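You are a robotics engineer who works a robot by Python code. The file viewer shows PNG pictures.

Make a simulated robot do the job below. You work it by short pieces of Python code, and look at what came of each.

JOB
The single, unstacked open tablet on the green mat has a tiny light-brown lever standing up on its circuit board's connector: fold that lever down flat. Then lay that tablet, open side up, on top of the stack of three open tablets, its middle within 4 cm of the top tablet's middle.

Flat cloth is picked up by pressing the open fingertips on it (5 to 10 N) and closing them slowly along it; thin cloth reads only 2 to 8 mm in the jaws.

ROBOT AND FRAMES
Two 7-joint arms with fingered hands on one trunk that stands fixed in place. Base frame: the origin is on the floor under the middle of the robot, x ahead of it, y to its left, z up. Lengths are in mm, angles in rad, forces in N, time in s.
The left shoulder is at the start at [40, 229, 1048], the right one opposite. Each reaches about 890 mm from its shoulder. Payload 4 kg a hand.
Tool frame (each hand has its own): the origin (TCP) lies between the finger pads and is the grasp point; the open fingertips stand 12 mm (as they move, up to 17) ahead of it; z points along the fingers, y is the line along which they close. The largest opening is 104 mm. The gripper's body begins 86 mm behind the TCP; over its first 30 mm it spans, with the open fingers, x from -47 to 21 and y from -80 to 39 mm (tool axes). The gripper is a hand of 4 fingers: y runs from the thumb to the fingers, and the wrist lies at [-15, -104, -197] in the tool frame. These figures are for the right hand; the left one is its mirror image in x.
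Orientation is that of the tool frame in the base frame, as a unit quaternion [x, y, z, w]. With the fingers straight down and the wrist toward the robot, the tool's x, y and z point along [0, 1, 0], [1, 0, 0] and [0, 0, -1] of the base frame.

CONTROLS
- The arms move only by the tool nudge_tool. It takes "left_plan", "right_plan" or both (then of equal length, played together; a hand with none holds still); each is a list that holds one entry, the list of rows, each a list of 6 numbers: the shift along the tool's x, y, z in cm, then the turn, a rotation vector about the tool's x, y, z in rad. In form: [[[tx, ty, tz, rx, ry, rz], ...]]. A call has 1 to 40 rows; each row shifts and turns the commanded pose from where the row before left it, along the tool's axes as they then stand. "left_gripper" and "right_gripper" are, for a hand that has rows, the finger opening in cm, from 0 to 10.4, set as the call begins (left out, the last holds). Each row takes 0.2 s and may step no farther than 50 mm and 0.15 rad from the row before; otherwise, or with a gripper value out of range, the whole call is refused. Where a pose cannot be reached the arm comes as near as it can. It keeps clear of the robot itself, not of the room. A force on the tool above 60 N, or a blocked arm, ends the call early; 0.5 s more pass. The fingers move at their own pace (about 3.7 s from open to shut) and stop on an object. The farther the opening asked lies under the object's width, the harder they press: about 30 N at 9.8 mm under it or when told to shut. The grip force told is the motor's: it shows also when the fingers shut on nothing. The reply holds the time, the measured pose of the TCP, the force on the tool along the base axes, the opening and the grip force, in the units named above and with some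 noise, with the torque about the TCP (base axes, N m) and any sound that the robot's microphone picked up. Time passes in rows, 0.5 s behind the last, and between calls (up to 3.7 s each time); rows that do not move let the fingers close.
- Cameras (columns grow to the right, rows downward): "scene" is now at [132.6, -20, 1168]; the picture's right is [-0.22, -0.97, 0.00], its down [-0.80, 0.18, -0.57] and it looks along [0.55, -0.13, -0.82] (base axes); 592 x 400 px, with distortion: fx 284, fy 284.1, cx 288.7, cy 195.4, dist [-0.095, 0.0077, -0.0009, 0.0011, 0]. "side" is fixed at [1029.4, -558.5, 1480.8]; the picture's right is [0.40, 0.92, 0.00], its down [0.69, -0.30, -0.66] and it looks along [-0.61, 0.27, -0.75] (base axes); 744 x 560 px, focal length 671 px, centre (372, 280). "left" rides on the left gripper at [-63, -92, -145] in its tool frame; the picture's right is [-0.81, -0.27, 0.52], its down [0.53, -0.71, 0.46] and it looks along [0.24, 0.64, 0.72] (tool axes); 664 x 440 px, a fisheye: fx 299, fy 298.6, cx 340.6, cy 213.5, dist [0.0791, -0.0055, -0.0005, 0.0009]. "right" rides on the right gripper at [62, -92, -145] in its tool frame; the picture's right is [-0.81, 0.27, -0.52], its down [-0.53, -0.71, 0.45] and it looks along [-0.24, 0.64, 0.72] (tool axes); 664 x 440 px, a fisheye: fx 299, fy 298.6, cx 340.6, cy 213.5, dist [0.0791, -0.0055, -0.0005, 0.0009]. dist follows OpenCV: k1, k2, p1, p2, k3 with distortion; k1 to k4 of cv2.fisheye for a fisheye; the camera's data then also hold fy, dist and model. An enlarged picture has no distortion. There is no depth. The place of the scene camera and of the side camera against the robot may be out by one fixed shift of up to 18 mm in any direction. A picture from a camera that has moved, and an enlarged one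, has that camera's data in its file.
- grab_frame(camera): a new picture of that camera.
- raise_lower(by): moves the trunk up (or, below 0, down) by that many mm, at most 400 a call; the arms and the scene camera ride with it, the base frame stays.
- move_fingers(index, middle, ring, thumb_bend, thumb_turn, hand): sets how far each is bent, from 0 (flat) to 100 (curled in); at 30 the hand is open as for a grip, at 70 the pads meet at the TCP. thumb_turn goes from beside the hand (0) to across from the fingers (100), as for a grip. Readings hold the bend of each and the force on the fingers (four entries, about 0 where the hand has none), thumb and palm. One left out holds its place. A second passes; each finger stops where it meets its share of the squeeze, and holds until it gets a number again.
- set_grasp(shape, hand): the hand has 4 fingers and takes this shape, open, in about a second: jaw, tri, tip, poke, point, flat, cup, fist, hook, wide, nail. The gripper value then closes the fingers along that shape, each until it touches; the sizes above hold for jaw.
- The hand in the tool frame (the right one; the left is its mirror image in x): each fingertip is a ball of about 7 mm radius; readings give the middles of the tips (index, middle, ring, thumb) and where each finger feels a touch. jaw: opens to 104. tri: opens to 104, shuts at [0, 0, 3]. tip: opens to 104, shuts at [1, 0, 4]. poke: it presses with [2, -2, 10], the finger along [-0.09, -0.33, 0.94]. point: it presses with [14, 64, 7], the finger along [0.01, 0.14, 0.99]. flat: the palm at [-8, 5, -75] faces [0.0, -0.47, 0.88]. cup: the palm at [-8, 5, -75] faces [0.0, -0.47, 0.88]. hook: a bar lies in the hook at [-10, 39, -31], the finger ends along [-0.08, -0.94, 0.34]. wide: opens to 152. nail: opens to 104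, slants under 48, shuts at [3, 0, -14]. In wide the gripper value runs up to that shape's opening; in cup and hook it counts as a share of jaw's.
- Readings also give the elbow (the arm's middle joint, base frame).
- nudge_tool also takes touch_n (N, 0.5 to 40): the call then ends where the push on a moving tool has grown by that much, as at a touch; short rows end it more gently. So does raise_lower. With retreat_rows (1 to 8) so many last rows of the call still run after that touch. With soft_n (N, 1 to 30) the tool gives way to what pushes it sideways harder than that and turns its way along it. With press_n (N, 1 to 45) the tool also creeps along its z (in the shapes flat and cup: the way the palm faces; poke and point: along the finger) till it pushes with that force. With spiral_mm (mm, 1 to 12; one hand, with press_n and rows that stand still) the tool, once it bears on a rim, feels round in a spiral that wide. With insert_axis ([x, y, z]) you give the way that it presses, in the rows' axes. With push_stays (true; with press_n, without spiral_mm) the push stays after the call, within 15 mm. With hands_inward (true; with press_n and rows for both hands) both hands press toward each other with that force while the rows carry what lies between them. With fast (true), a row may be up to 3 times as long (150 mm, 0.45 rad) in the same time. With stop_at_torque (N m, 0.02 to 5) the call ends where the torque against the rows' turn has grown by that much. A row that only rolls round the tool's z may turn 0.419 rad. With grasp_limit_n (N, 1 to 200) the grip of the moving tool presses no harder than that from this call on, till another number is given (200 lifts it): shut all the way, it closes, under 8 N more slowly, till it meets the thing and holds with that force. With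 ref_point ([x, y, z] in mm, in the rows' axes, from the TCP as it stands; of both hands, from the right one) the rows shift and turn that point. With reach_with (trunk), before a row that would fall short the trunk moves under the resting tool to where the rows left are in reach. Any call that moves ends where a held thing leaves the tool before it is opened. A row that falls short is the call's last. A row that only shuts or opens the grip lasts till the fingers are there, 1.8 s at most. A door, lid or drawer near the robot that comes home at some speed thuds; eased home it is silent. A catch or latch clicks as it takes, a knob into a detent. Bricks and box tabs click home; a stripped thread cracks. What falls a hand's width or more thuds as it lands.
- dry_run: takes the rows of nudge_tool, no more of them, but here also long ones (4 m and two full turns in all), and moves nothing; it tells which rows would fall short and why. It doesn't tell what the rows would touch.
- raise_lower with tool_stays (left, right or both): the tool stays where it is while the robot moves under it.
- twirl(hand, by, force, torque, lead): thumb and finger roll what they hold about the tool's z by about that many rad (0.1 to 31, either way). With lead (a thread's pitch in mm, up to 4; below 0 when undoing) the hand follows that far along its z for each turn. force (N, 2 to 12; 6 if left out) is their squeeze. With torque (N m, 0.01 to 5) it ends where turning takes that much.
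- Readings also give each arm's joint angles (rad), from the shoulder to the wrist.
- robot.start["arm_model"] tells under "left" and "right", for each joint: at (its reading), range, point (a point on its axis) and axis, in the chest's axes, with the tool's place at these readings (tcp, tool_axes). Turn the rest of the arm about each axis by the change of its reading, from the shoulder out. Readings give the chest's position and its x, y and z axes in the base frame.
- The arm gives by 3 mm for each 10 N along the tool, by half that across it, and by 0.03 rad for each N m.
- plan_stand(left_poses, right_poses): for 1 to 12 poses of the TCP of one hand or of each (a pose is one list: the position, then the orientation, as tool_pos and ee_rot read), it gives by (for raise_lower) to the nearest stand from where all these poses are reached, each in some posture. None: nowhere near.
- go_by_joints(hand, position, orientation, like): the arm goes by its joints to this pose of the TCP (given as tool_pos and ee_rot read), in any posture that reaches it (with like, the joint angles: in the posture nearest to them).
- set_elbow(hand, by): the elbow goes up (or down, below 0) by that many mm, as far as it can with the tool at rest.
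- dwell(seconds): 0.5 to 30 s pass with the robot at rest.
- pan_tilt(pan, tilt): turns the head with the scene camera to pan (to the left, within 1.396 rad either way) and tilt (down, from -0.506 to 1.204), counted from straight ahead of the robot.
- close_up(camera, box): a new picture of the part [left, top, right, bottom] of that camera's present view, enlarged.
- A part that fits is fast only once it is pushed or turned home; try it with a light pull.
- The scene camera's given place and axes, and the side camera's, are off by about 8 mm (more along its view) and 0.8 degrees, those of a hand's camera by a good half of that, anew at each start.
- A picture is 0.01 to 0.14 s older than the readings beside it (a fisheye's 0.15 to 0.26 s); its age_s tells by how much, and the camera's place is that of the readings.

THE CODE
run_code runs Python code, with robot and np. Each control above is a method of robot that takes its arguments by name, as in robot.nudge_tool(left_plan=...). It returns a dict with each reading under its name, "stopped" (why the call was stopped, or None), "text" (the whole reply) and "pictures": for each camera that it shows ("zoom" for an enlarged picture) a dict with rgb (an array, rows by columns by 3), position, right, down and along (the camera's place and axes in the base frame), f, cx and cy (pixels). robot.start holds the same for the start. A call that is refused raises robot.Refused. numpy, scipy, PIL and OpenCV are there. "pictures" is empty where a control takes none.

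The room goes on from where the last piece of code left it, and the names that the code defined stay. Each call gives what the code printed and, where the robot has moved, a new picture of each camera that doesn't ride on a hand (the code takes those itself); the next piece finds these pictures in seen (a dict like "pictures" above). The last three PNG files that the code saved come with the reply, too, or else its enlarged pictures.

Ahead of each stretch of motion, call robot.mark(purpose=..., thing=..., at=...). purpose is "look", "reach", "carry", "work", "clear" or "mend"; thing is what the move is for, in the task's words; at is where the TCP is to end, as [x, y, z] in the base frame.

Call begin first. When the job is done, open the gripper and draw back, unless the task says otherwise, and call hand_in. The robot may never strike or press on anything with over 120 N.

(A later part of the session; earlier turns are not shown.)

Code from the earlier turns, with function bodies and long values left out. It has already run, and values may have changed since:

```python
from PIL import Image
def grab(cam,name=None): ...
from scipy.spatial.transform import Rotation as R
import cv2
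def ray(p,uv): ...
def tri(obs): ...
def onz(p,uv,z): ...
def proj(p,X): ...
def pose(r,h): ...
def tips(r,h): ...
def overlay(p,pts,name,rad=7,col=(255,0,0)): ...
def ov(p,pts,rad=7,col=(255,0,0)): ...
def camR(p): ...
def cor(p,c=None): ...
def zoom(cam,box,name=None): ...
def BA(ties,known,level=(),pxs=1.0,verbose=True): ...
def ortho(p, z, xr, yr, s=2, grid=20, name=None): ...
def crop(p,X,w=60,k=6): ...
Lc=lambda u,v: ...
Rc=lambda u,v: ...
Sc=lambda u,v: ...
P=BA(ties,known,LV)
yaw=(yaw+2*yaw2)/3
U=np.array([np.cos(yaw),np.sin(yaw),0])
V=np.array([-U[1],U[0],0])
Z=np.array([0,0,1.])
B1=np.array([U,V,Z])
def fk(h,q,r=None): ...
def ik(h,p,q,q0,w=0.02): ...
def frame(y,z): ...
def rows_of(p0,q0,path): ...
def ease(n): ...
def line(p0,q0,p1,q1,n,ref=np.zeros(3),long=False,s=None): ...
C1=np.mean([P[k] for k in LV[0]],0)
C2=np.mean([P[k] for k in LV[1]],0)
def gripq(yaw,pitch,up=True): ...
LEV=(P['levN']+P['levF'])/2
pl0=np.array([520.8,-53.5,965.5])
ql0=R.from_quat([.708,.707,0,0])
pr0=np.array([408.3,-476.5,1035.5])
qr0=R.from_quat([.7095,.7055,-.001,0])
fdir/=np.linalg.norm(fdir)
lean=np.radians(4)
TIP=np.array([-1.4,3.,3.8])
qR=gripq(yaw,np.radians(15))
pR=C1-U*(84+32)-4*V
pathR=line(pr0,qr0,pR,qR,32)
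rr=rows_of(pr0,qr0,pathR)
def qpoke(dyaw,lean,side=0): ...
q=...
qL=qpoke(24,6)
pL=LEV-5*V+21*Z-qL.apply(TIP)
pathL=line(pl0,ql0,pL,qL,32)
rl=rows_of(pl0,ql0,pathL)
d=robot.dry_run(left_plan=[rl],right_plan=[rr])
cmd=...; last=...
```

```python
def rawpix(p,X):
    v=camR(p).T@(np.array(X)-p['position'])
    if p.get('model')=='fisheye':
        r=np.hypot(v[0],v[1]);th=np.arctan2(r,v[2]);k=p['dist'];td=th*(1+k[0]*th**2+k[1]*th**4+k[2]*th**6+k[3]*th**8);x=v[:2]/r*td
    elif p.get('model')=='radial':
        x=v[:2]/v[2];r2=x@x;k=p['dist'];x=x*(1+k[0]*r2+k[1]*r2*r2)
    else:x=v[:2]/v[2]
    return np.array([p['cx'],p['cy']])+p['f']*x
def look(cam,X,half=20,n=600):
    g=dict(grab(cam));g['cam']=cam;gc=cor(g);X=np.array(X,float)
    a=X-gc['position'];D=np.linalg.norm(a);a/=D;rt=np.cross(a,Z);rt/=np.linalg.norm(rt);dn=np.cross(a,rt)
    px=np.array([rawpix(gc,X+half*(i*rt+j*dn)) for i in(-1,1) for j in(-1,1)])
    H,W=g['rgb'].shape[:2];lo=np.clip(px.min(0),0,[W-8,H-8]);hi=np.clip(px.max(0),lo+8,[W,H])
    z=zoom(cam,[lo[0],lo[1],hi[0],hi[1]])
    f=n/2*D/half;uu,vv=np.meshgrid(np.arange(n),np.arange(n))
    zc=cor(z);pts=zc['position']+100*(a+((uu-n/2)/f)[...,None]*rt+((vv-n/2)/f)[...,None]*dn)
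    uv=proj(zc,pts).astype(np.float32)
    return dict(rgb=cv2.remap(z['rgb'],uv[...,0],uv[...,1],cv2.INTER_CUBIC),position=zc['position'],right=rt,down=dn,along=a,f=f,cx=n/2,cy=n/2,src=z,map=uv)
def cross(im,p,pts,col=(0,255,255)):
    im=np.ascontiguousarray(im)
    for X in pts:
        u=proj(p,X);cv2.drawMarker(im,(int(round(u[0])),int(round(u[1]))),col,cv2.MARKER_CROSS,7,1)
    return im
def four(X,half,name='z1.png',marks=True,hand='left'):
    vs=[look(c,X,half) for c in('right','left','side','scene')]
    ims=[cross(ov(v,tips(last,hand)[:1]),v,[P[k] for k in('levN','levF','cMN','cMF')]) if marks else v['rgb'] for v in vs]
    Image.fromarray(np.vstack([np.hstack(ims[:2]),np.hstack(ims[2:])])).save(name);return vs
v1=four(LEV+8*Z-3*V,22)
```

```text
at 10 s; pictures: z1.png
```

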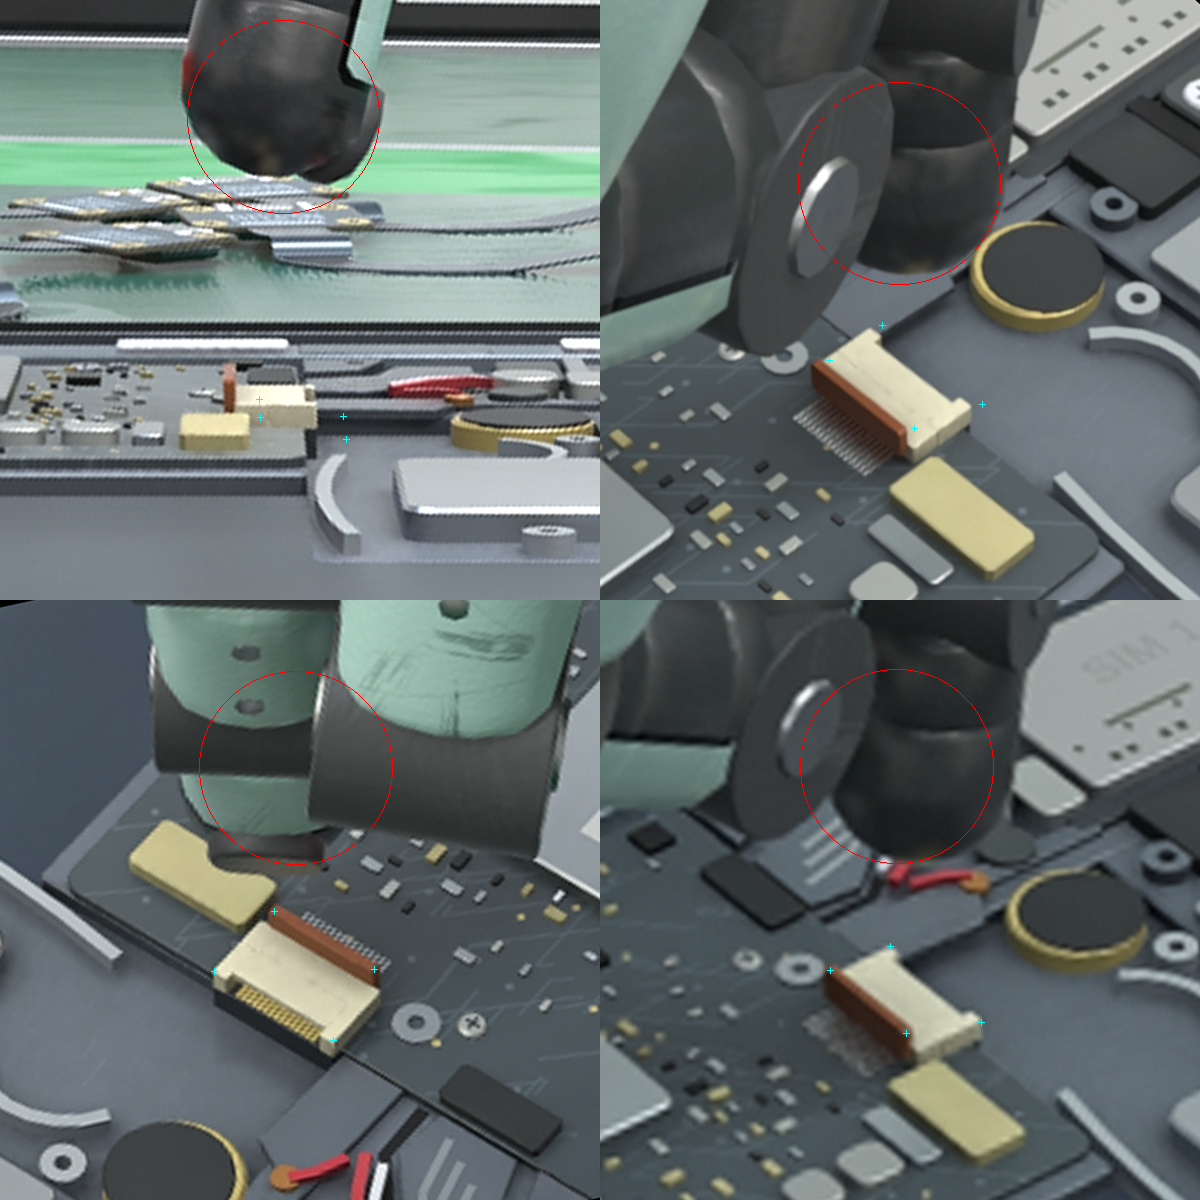

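```python
bc,e=tri(list(zip(v1,[(276+31,83+34),(318+11.5,185-3),(262,172),(322,172)])));print(bc,e,B1@(bc-LEV),B1@(tips(last,'left')[0]-LEV))
nl,e=tri([(v1[0],(322+31,180+34)),(v1[2],(268,268))]);print('nail',B1@(nl-LEV),e)
```

```text
[ 602.928 -209.839  779.681] [0.2, 0.2, 0.3, 0.4] [-2.751 -3.329 21.512] [-1.223 -1.779 21.529]
nail [-0.556 -6.534 14.566] [0.4, 0.4]
at 10 s; pictures: none, as the robot has not moved
```

```python
def brief(r,h):
    print('t',r['t'],'stopped:',r['stopped'])
    for k in('tool_pos','ee_rot','force','ft_torque','finger_gap','grip_force','bend','finger forces','fingertips'):print(' ',k,r[h+'_'+k])
    for l in r['text'].split('\n'):
        if not l.startswith(('t:','left_','right_','trunk','chest','head','left joints','right joints')) or 'touch' in l or 'mean' in l:print('  >>',l)
def go(h,path,**kw):
    global last
    p0,q0=cmd[h];last=robot.nudge_tool(**{h+'_plan':[rows_of(p0,q0,path)]},**kw)
    cmd[h]=path[-1] if not last['stopped'] else pose(last,h)
    brief(last,h);print('  cmd',cmd[h][0])
p0,q0=cmd['left'];BALL=q0.inv().apply(bc-p0);print(BALL)
qL=qpoke(25,1)
def ballpose(u,v,z): return LEV+u*U+v*V+z*Z-qL.apply(BALL)
p1=ballpose(-1,-6,6.6+0.2)
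robot.mark(purpose='reach',thing='light-brown lever',at=[float(x) for x in p1.round(1)])
go('left',line(p0,q0,p1,qL,9),touch_n=3)
v2=four(LEV+3*Z-3*V,13)
```

```text
[-3.247  0.49   2.848]
t 11.9 stopped: None
  tool_pos [605.8, -207.3, 766.6]
  ee_rot [0.926, 0.342, 0.013, 0.161]
  force [0.1, -0.8, -0.4]
  ft_torque [0.0, -0.03, -0.03]
  finger_gap 0.0
  grip_force 0.0
  bend [71.0, 93.0, 95.0, 100.0, 100.0]
  finger forces [0.1, 0.0, 0.1, 0.0, 0.1, 0.0]
  fingertips [[-1.0, 0.6, 2.5], [8.4, -2.9, -47.1], [25.1, -6.8, -54.6], [-5.9, -3.3, -41.3]]
  cmd [ 607.088 -208.711  767.216]
at 12 s; pictures: scene, side, z1.png
```

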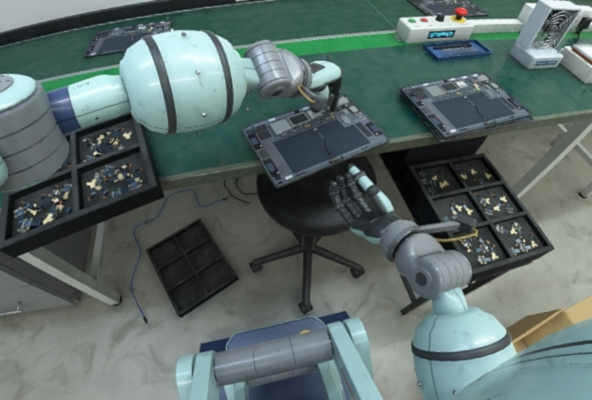

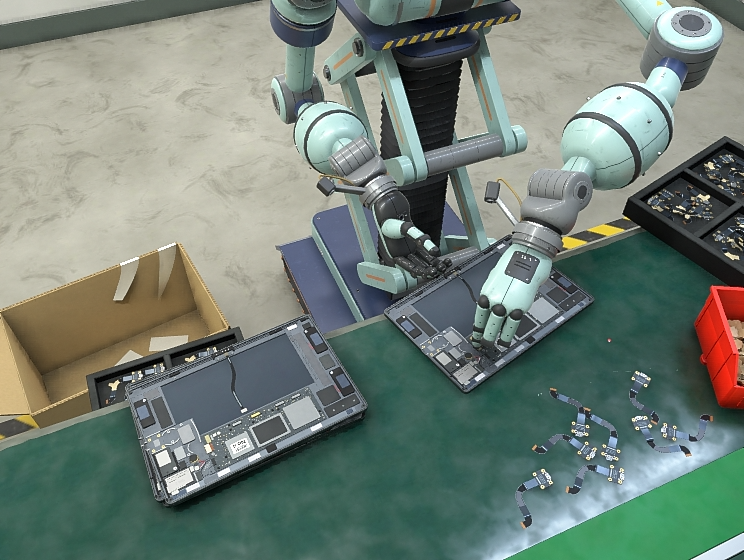

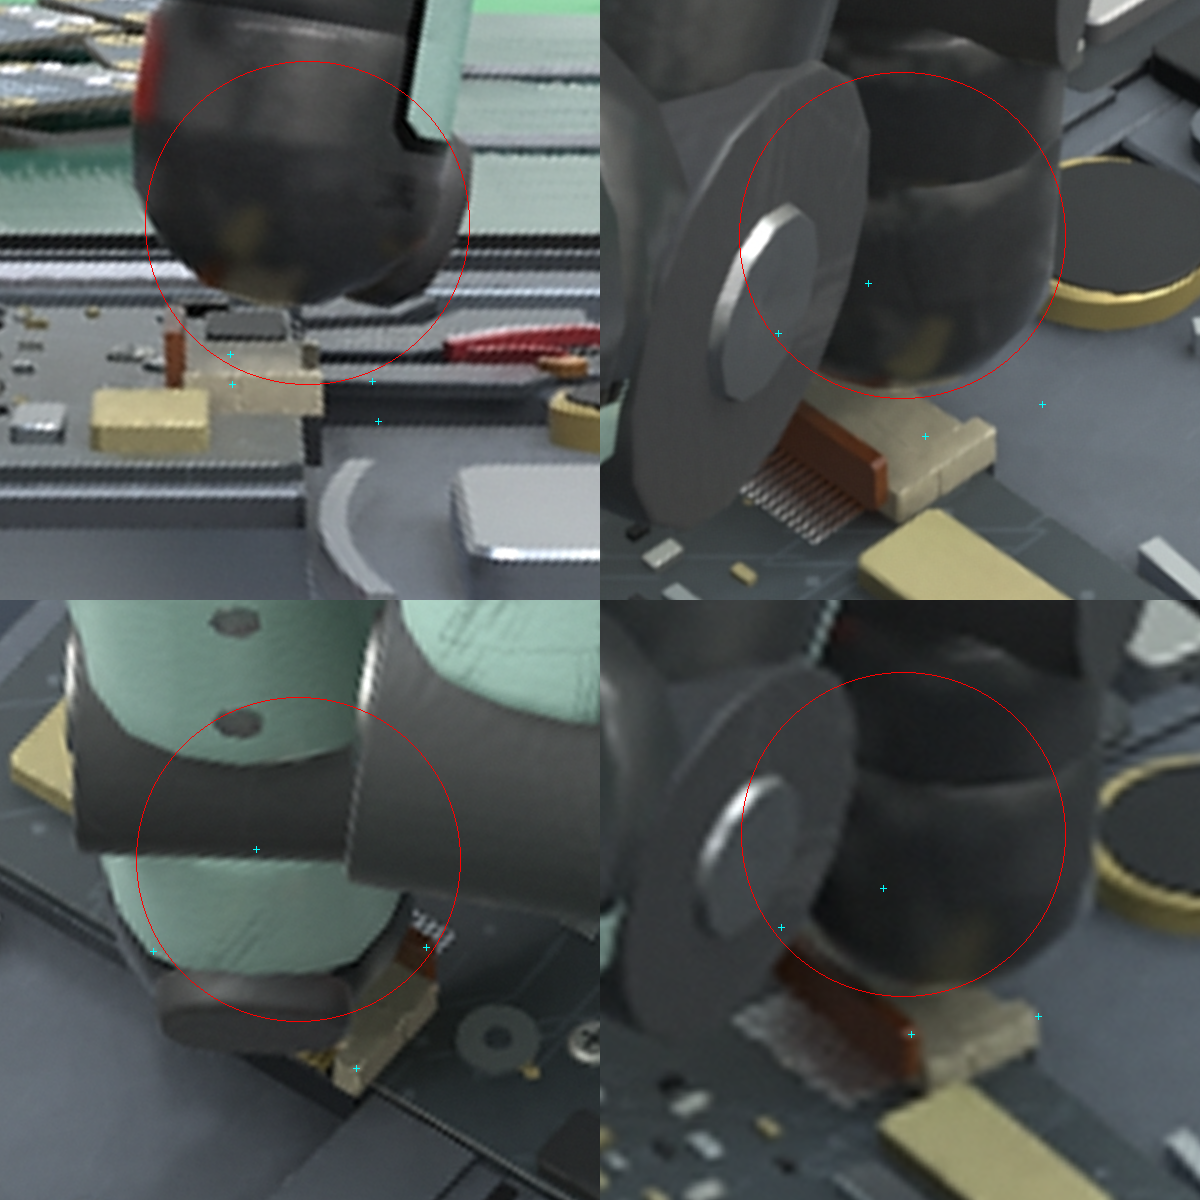

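```python
p0,q0=cmd['left']
offs=[(0.2,0,-.6),(0.4,0,-1.2),(.6,0.1,-1.6),(.7,0.4,-1.8)]+[(.7,0.4+0.7*i,-1.85) for i in range(1,11)]
path=[(p0+B1.T@np.array(o),q0) for o in offs]
robot.mark(purpose='work',thing='light-brown lever',at=[float(x) for x in path[-1][0].round(1)])
go('left',path,touch_n=4)
v3=four(LEV+2*Z,13,marks=False)
```

```text
t 15.2 stopped: None
  tool_pos [606.4, -201.1, 766.9]
  ee_rot [0.926, 0.342, 0.012, 0.161]
  force [-0.8, 0.0, 0.9]
  ft_torque [0.02, 0.02, 0.02]
  finger_gap 0.0
  grip_force 0.1
  bend [71.0, 93.0, 95.0, 100.0, 100.0]
  finger forces [0.5, 0.0, 0.1, 0.1, 0.0, 0.0]
  fingertips [[-2.2, -0.1, 3.4], [8.3, -3.5, -47.4], [25.1, -6.8, -54.6], [-5.9, -3.3, -41.3]]
  >> left_touch: [[-1.6, -1.4, 8.9], -, -, -]
  cmd [ 605.877 -201.377  765.366]
at 15 s; pictures: scene, side, z1.png
```

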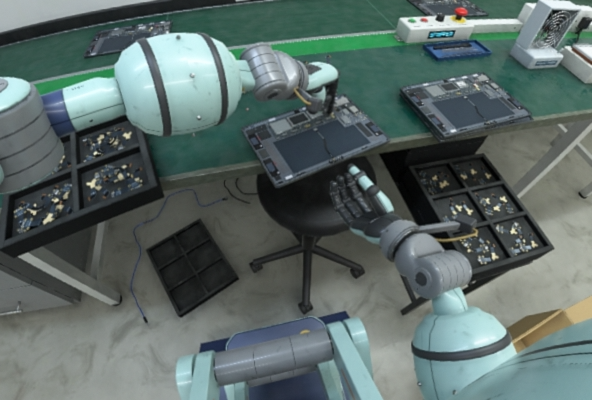

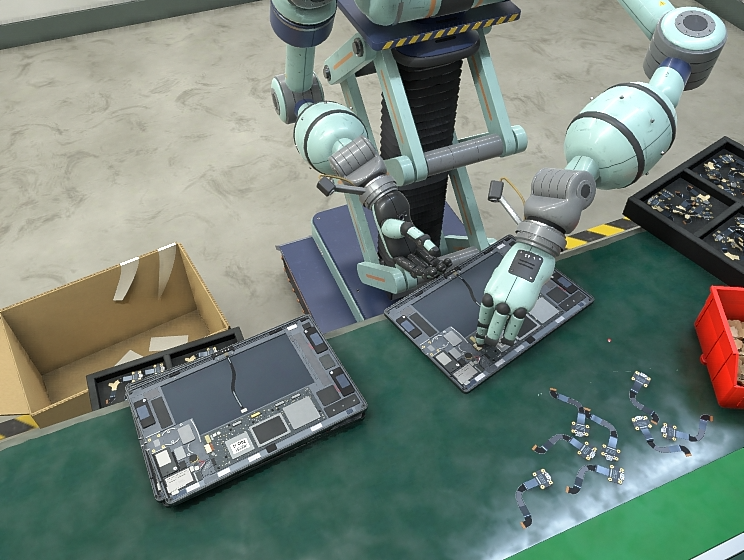

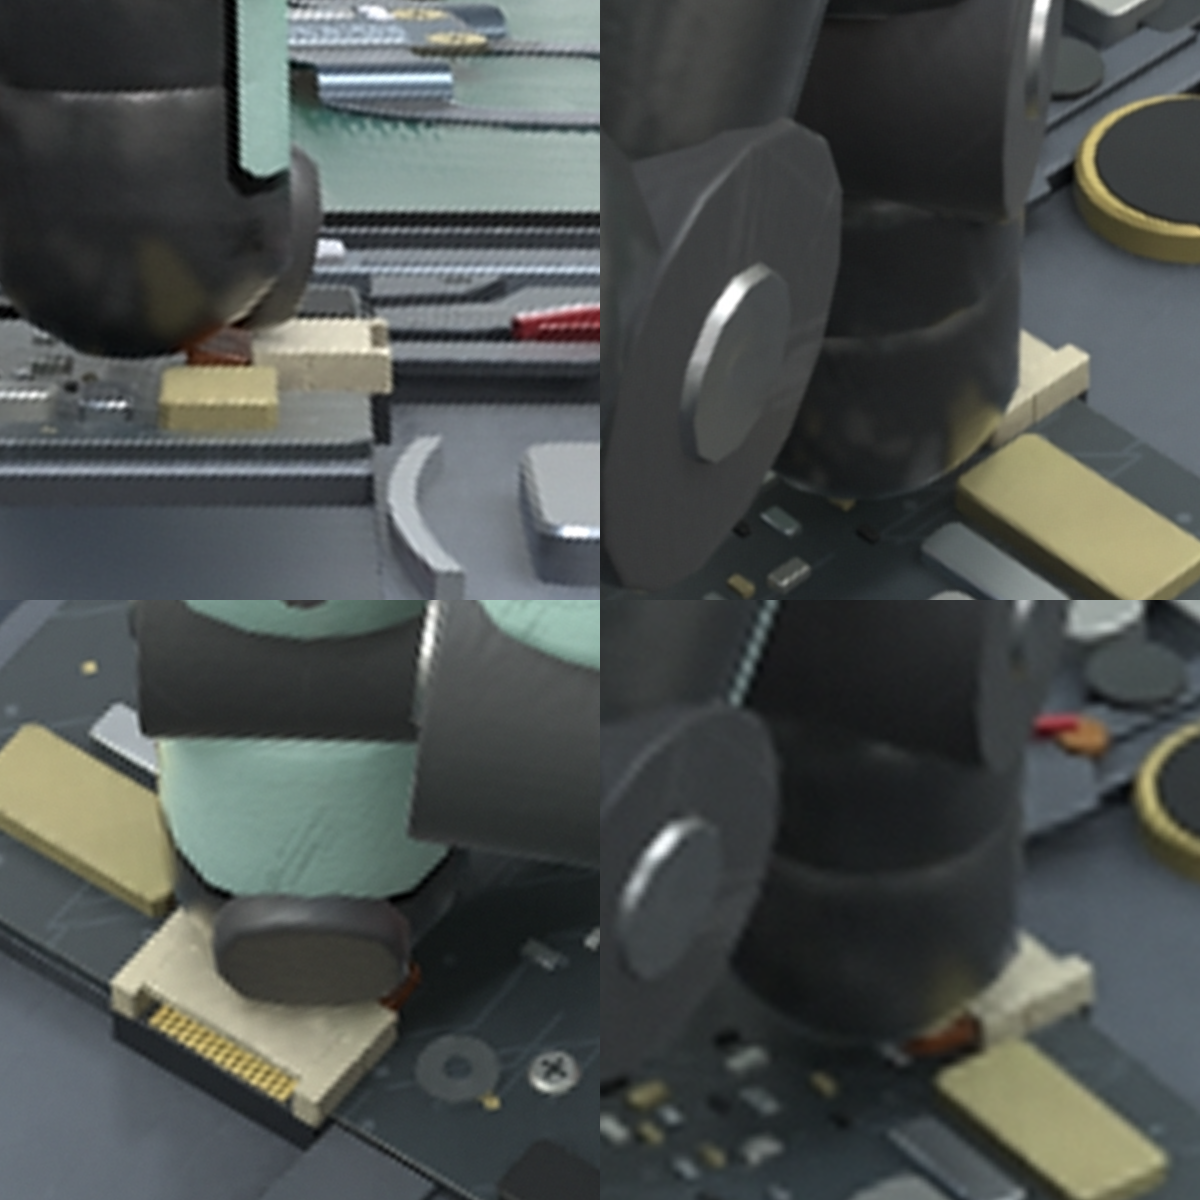

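```python
v4=four(LEV-1.5*Z-4*U,6,marks=False)
```

```text
at 15 s; pictures: z1.png
```

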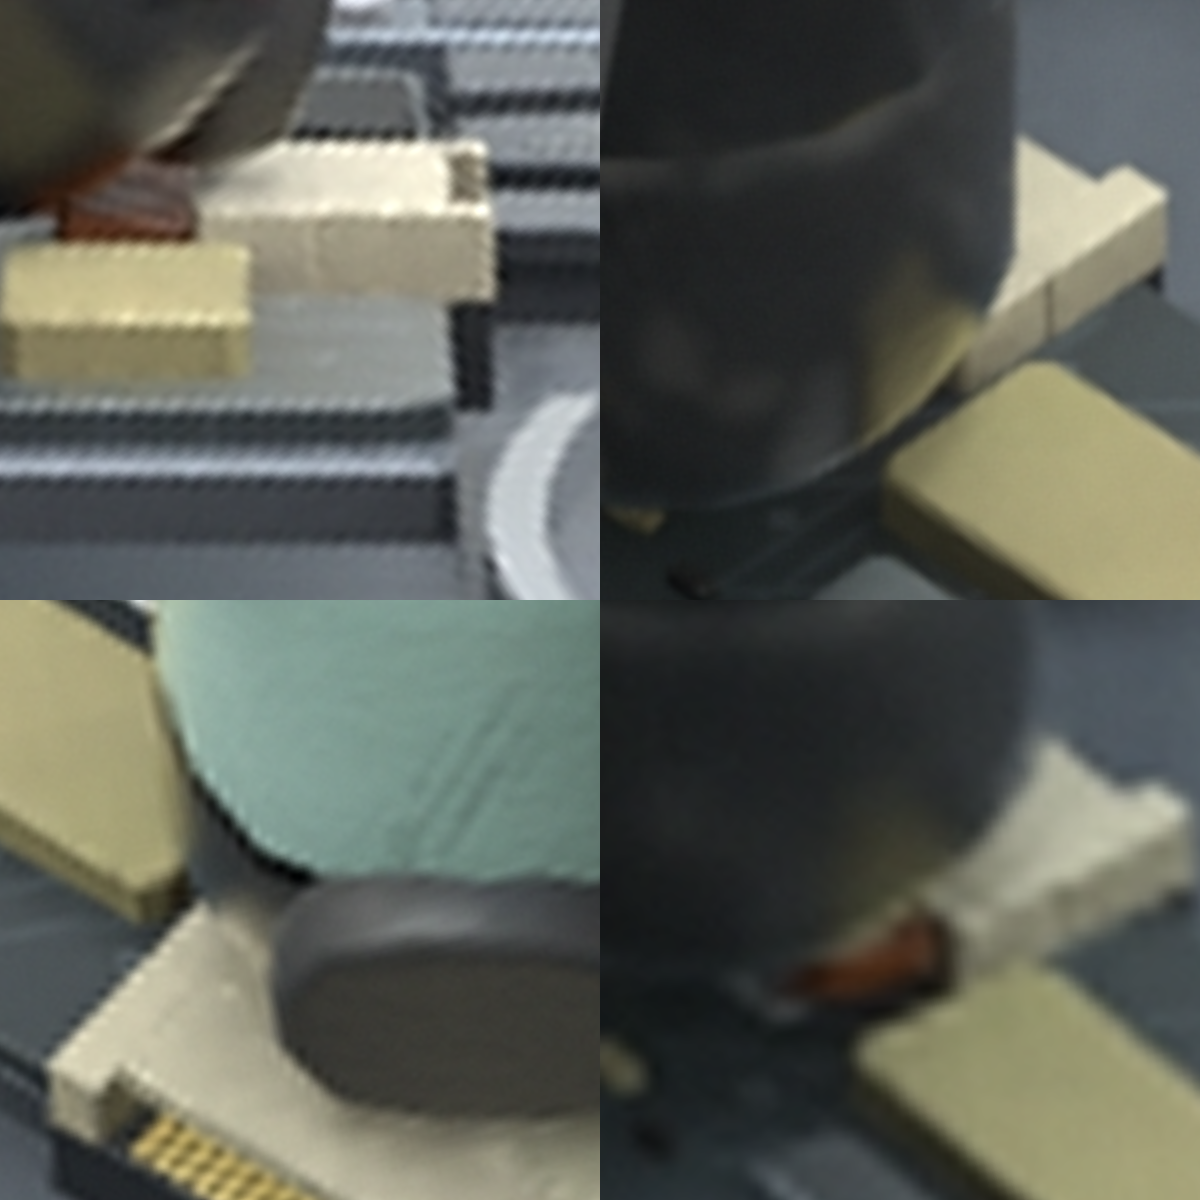

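```python
def bez(pts,q0,q1,n,s=None):
    from math import comb
    pts=np.array(pts,float);k=len(pts)-1;rv=(q1*q0.inv()).as_rotvec()
    return [(sum(comb(k,i)*t**i*(1-t)**(k-i)*pts[i] for i in range(k+1)),R.from_rotvec(rv*t)*q0) for t in (ease(n) if s is None else s)]
p0,q0=cmd['left'];p1=np.array([590,-50,885.]);q1=qpoke(40,12)
path=bez([p0,p0+70*Z,p1],q0,q1,12)
d=robot.dry_run(left_plan=[rows_of(p0,q0,path)]);print(d['text'])
if 'fall short' not in d['text']:
    robot.mark(purpose='clear',thing='light-brown lever',at=p1.tolist())
    go('left',path)
    v5=four(LEV-1.5*Z,10,marks=False);grab('left','l.png')
```

```text
every row is in reach
left fingertips at the last pose, as now bent (base frame): [[588.0, -51.0, 882.0], [588.0, -33.0, 930.0], [594.0, -17.0, 936.0], [581.0, -47.0, 926.0]]
t 18.0 stopped: None
  tool_pos [589.8, -48.7, 885.6]
  ee_rot [0.879, 0.47, -0.006, 0.078]
  force [0.6, -0.8, -0.1]
  ft_torque [0.02, 0.02, 0.01]
  finger_gap 0.0
  grip_force 0.1
  bend [71.0, 93.0, 95.0, 100.0, 100.0]
  finger forces [0.0, 0.0, 0.1, 0.1, 0.0, 0.0]
  fingertips [[-2.2, -0.1, 3.4], [8.3, -3.5, -47.4], [25.1, -6.8, -54.6], [-5.9, -3.3, -41.3]]
  cmd [590. -50. 885.]
at 18 s; pictures: scene, side, z1.png, l.png
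```

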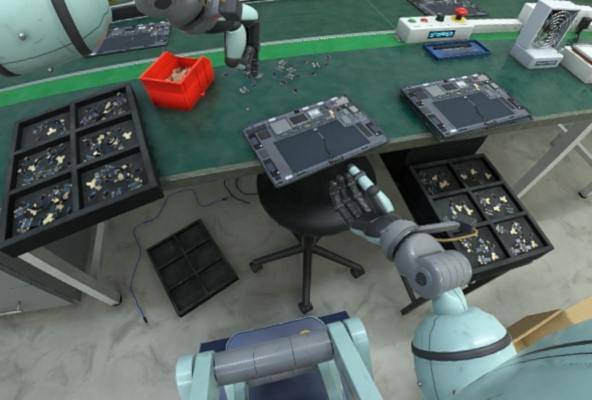

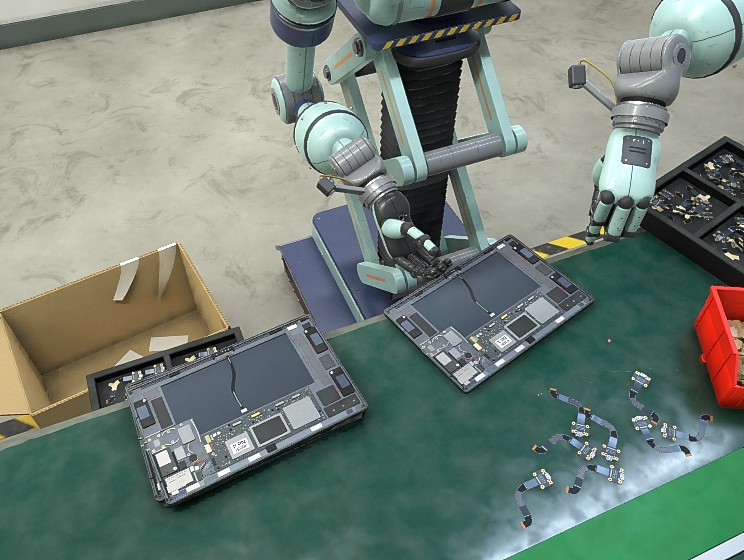

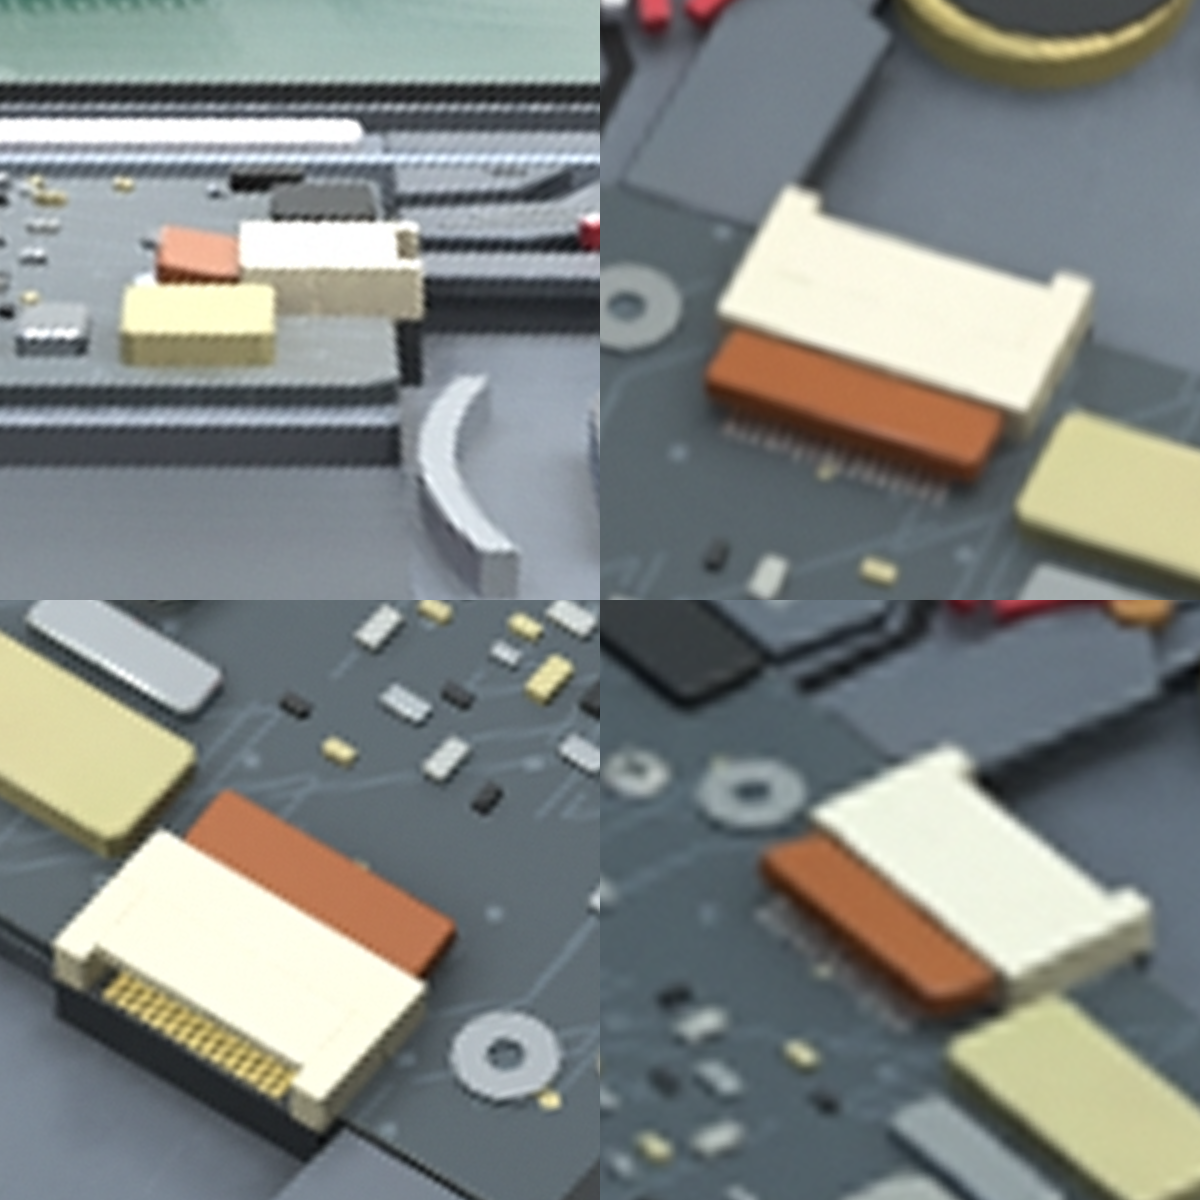

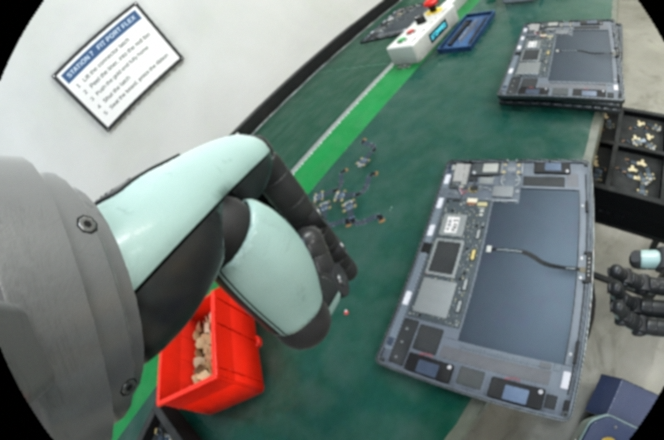

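```python
yaw2=np.arctan2(*(P['sNL']-P['sNR']+P['sFL']-P['sFR'])[1::-1])-np.pi/2;print(np.degrees(yaw2))
U2=np.array([np.cos(yaw2),np.sin(yaw2),0]);V2=np.array([-U2[1],U2[0],0]);B2=np.array([U2,V2,Z])
LEV2=C2+B2.T@(B1@(LEV-C1))
v6=four(LEV2-1.5*Z,10,marks=False)
vs=[look('right',LEV+0.5*Z+2.5*V,4,900) for i in range(4)]
Image.fromarray(np.mean([v['rgb'] for v in vs],0).astype(np.uint8)).save('z2.png')
zoom('left',[40,0,200,135],'z3.png');
```

```text
6.195592426746989
at 18 s; pictures: z1.png, z2.png, z3.png
```

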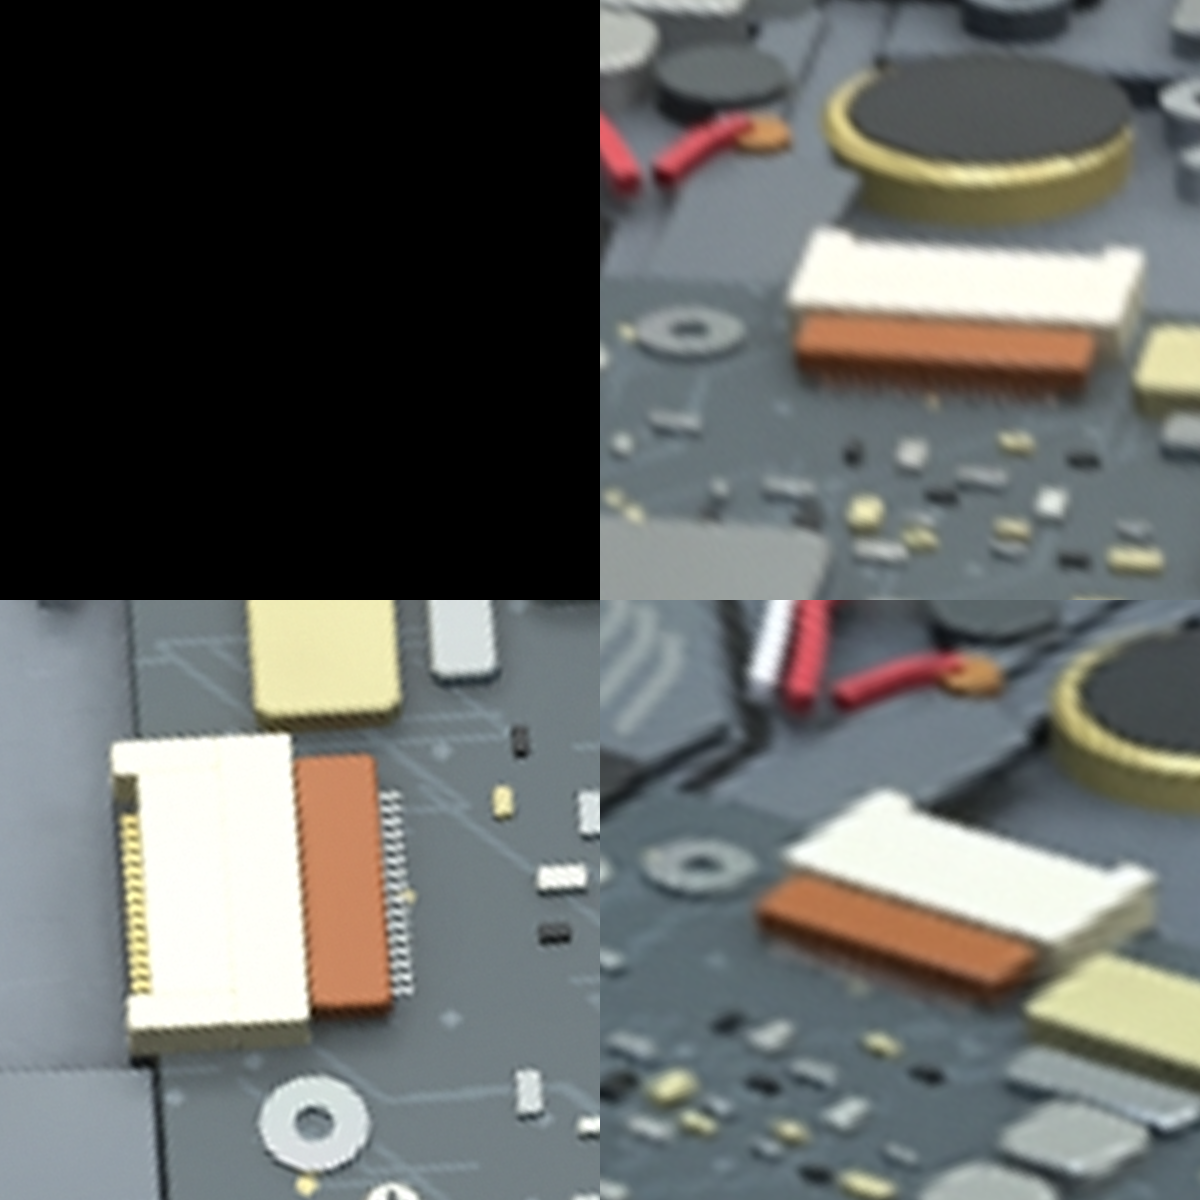

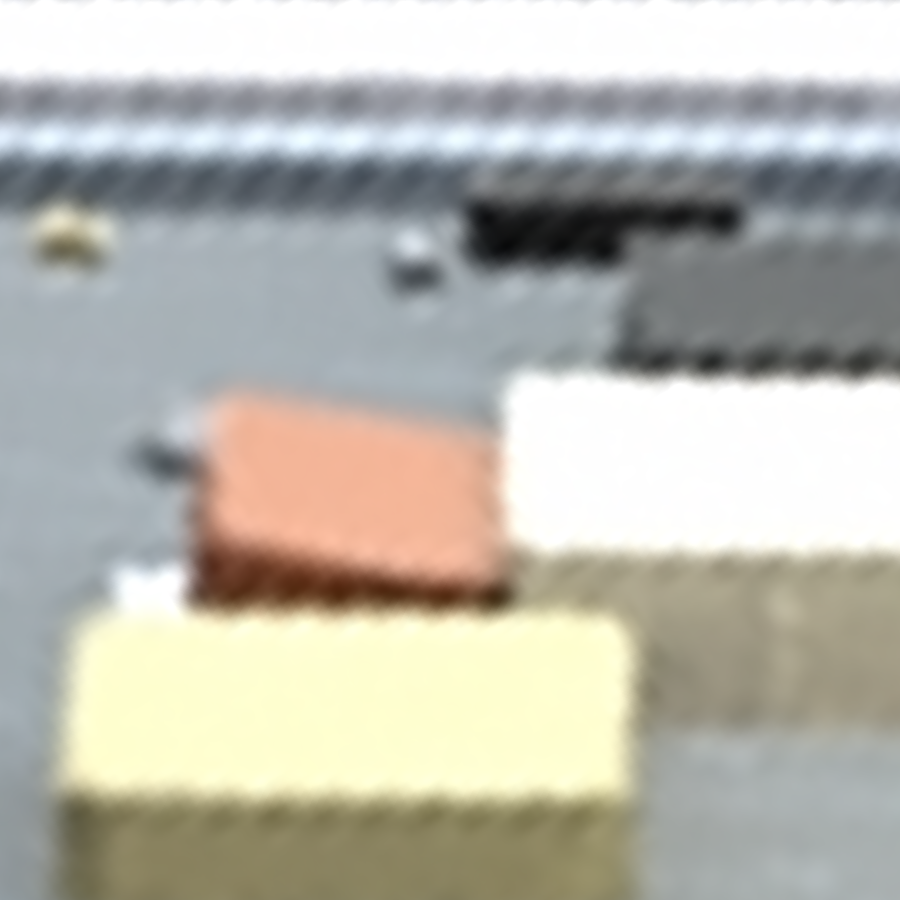

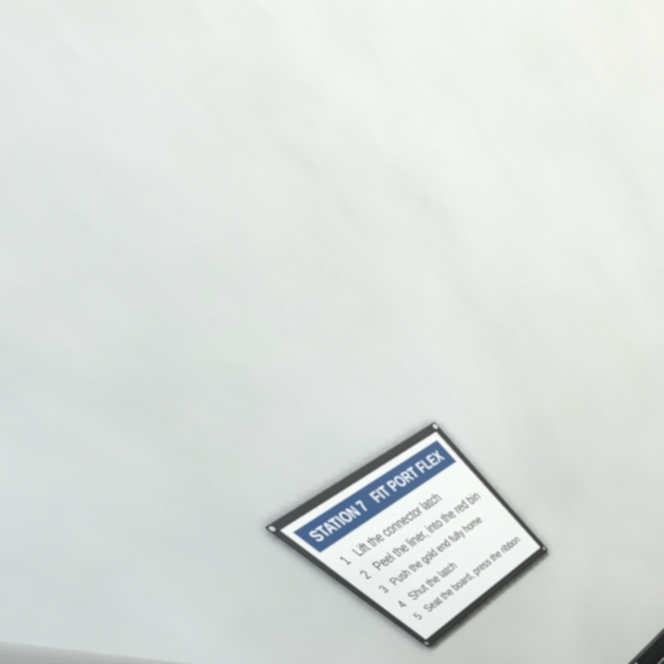

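```python
p0,q0=cmd['left'];qL=qpoke(48,-2);p1=ballpose(-0.5,1.8,6.6+0.8)
path=bez([p0,p1+60*Z,p1],q0,qL,14)
d=robot.dry_run(left_plan=[rows_of(p0,q0,path)]);print(d['text'])
if 'fall short' not in d['text']:
    robot.mark(purpose='reach',thing='light-brown lever',at=p1.round(1).tolist())
    go('left',path);print(last['left_joint angles'])
    v7=four(LEV+2*Z+2*V,13,marks=False)
```

```text
every row is in reach
left fingertips at the last pose, as now bent (base frame): [[604.0, -202.0, 765.0], [591.0, -179.0, 809.0], [594.0, -162.0, 814.0], [587.0, -194.0, 805.0]]
t 21.1 stopped: None
  tool_pos [603.1, -200.2, 768.8]
  ee_rot [0.835, 0.517, 0.059, 0.181]
  force [-0.1, -0.5, -0.1]
  ft_torque [-0.01, 0.0, 0.0]
  finger_gap 0.0
  grip_force 0.1
  bend [71.0, 93.0, 95.0, 100.0, 100.0]
  finger forces [0.0, 0.0, 0.0, 0.0, 0.1, 0.1]
  fingertips [[-2.2, -0.1, 3.4], [8.3, -3.5, -47.4], [25.1, -6.8, -54.6], [-5.9, -3.3, -41.3]]
  cmd [ 604.062 -200.55   767.741]
[1.381, 0.016, -1.716, 1.408, -2.756, 0.901, -1.691]
at 21 s; pictures: scene, side, z1.png
```

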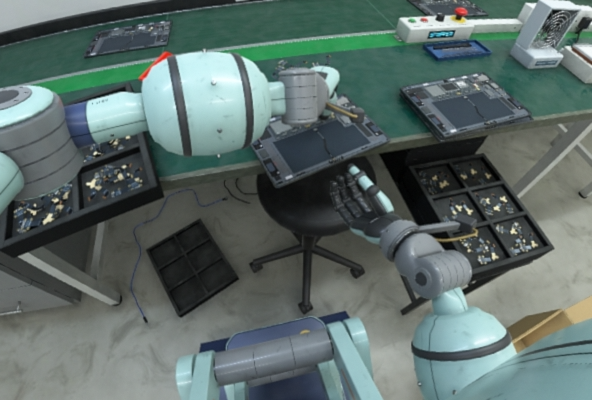

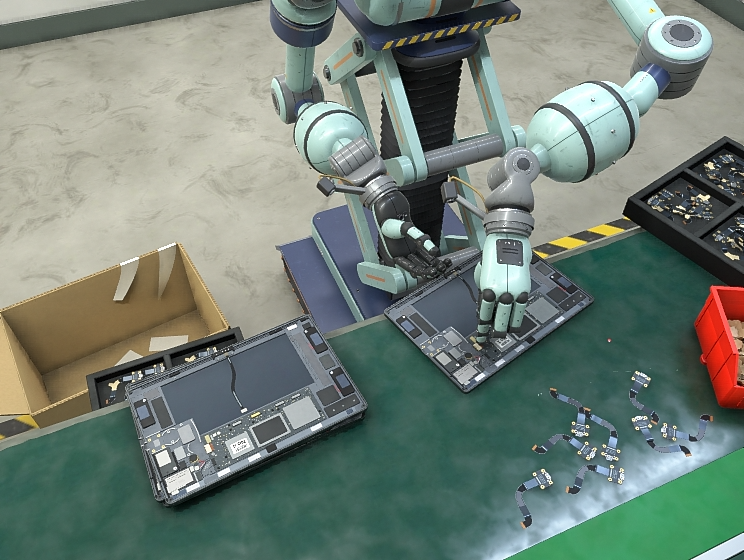

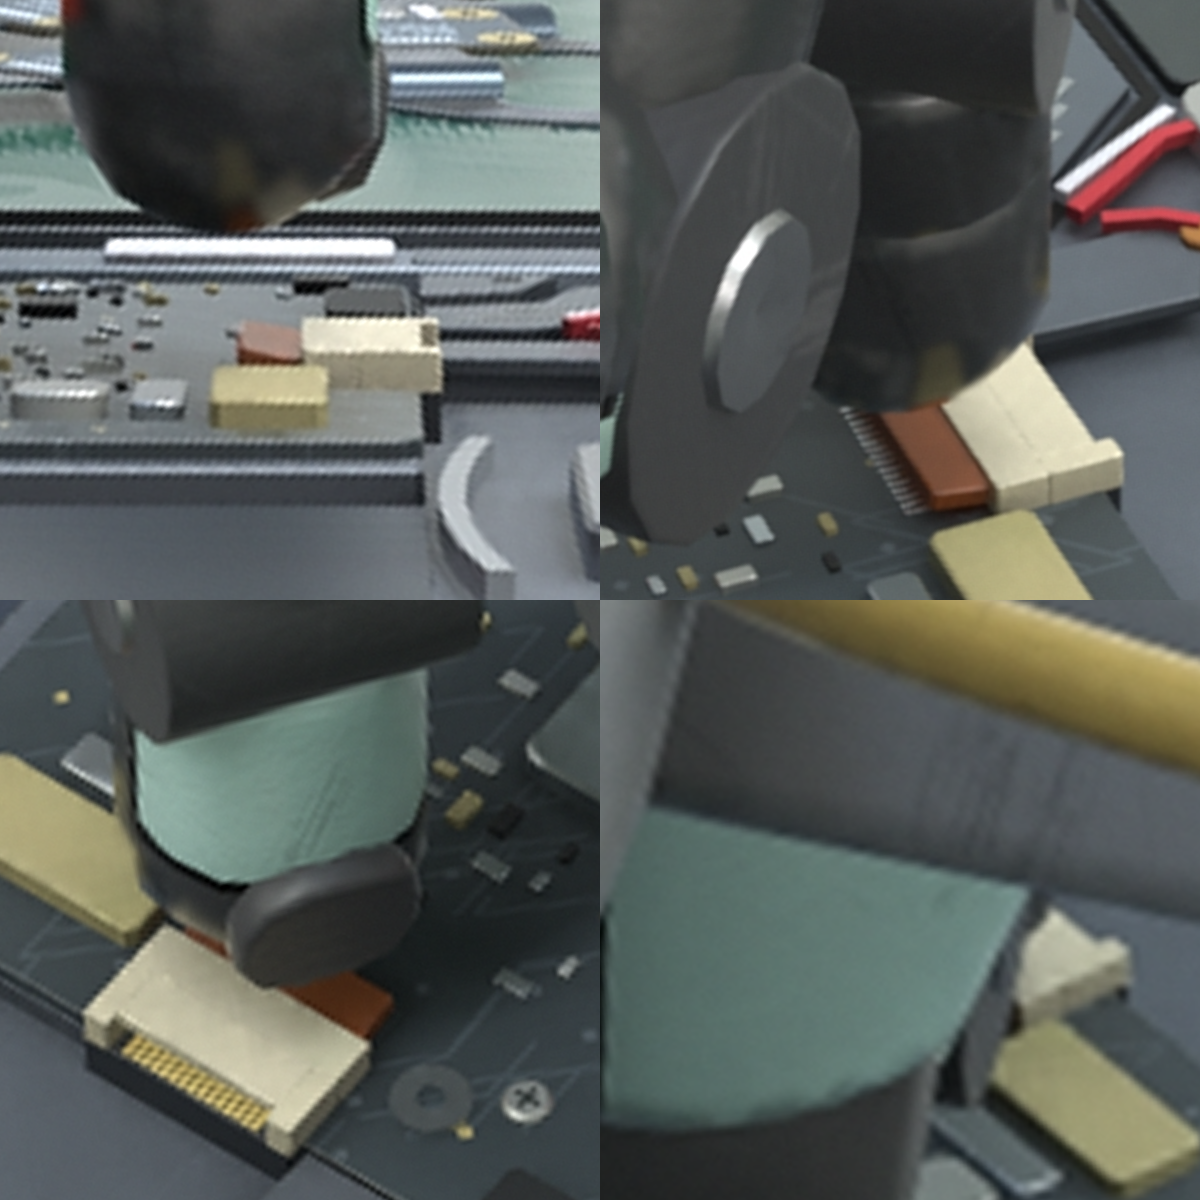

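```python
p0,q0=cmd['left'];dz=np.cumsum([.8,1.2,1,.7,.5]+[.3]*9)
path=[(p0-Z*d-V*0.2*min(1,d/3),q0) for d in dz]
robot.mark(purpose='work',thing='light-brown lever',at=(p0-5.5*Z).round(1).tolist())
go('left',path,touch_n=2.5)
v8=four(LEV+2*V-1*Z,8,marks=False)
```

```text
t 23.2 stopped: stopped in row 8 (left hand): the force on the tool changed by as much as was asked; the commanded pose now lies on the row's line, as far along as the tool got
  tool_pos [603.9, -199.7, 765.0]
  ee_rot [0.835, 0.517, 0.059, 0.181]
  force [-0.3, 0.1, 1.0]
  ft_torque [0.01, -0.01, -0.02]
  finger_gap 0.0
  grip_force 0.1
  bend [70.0, 93.0, 95.0, 100.0, 100.0]
  finger forces [0.2, 0.0, 0.0, 0.0, 0.1, 0.1]
  fingertips [[-1.8, 2.0, 3.3], [8.3, -3.5, -47.4], [25.1, -6.8, -54.6], [-5.9, -3.3, -41.3]]
  >> left_touch: [[-2.7, 1.8, 10.1], -, -, -]
  >> stopped in row 8 (left hand): the force on the tool changed by as much as was asked; the commanded pose now lies on the row's line, as far along as the tool got
  cmd [ 603.9 -199.7  765. ]
at 23 s; pictures: scene, side, z1.png
```

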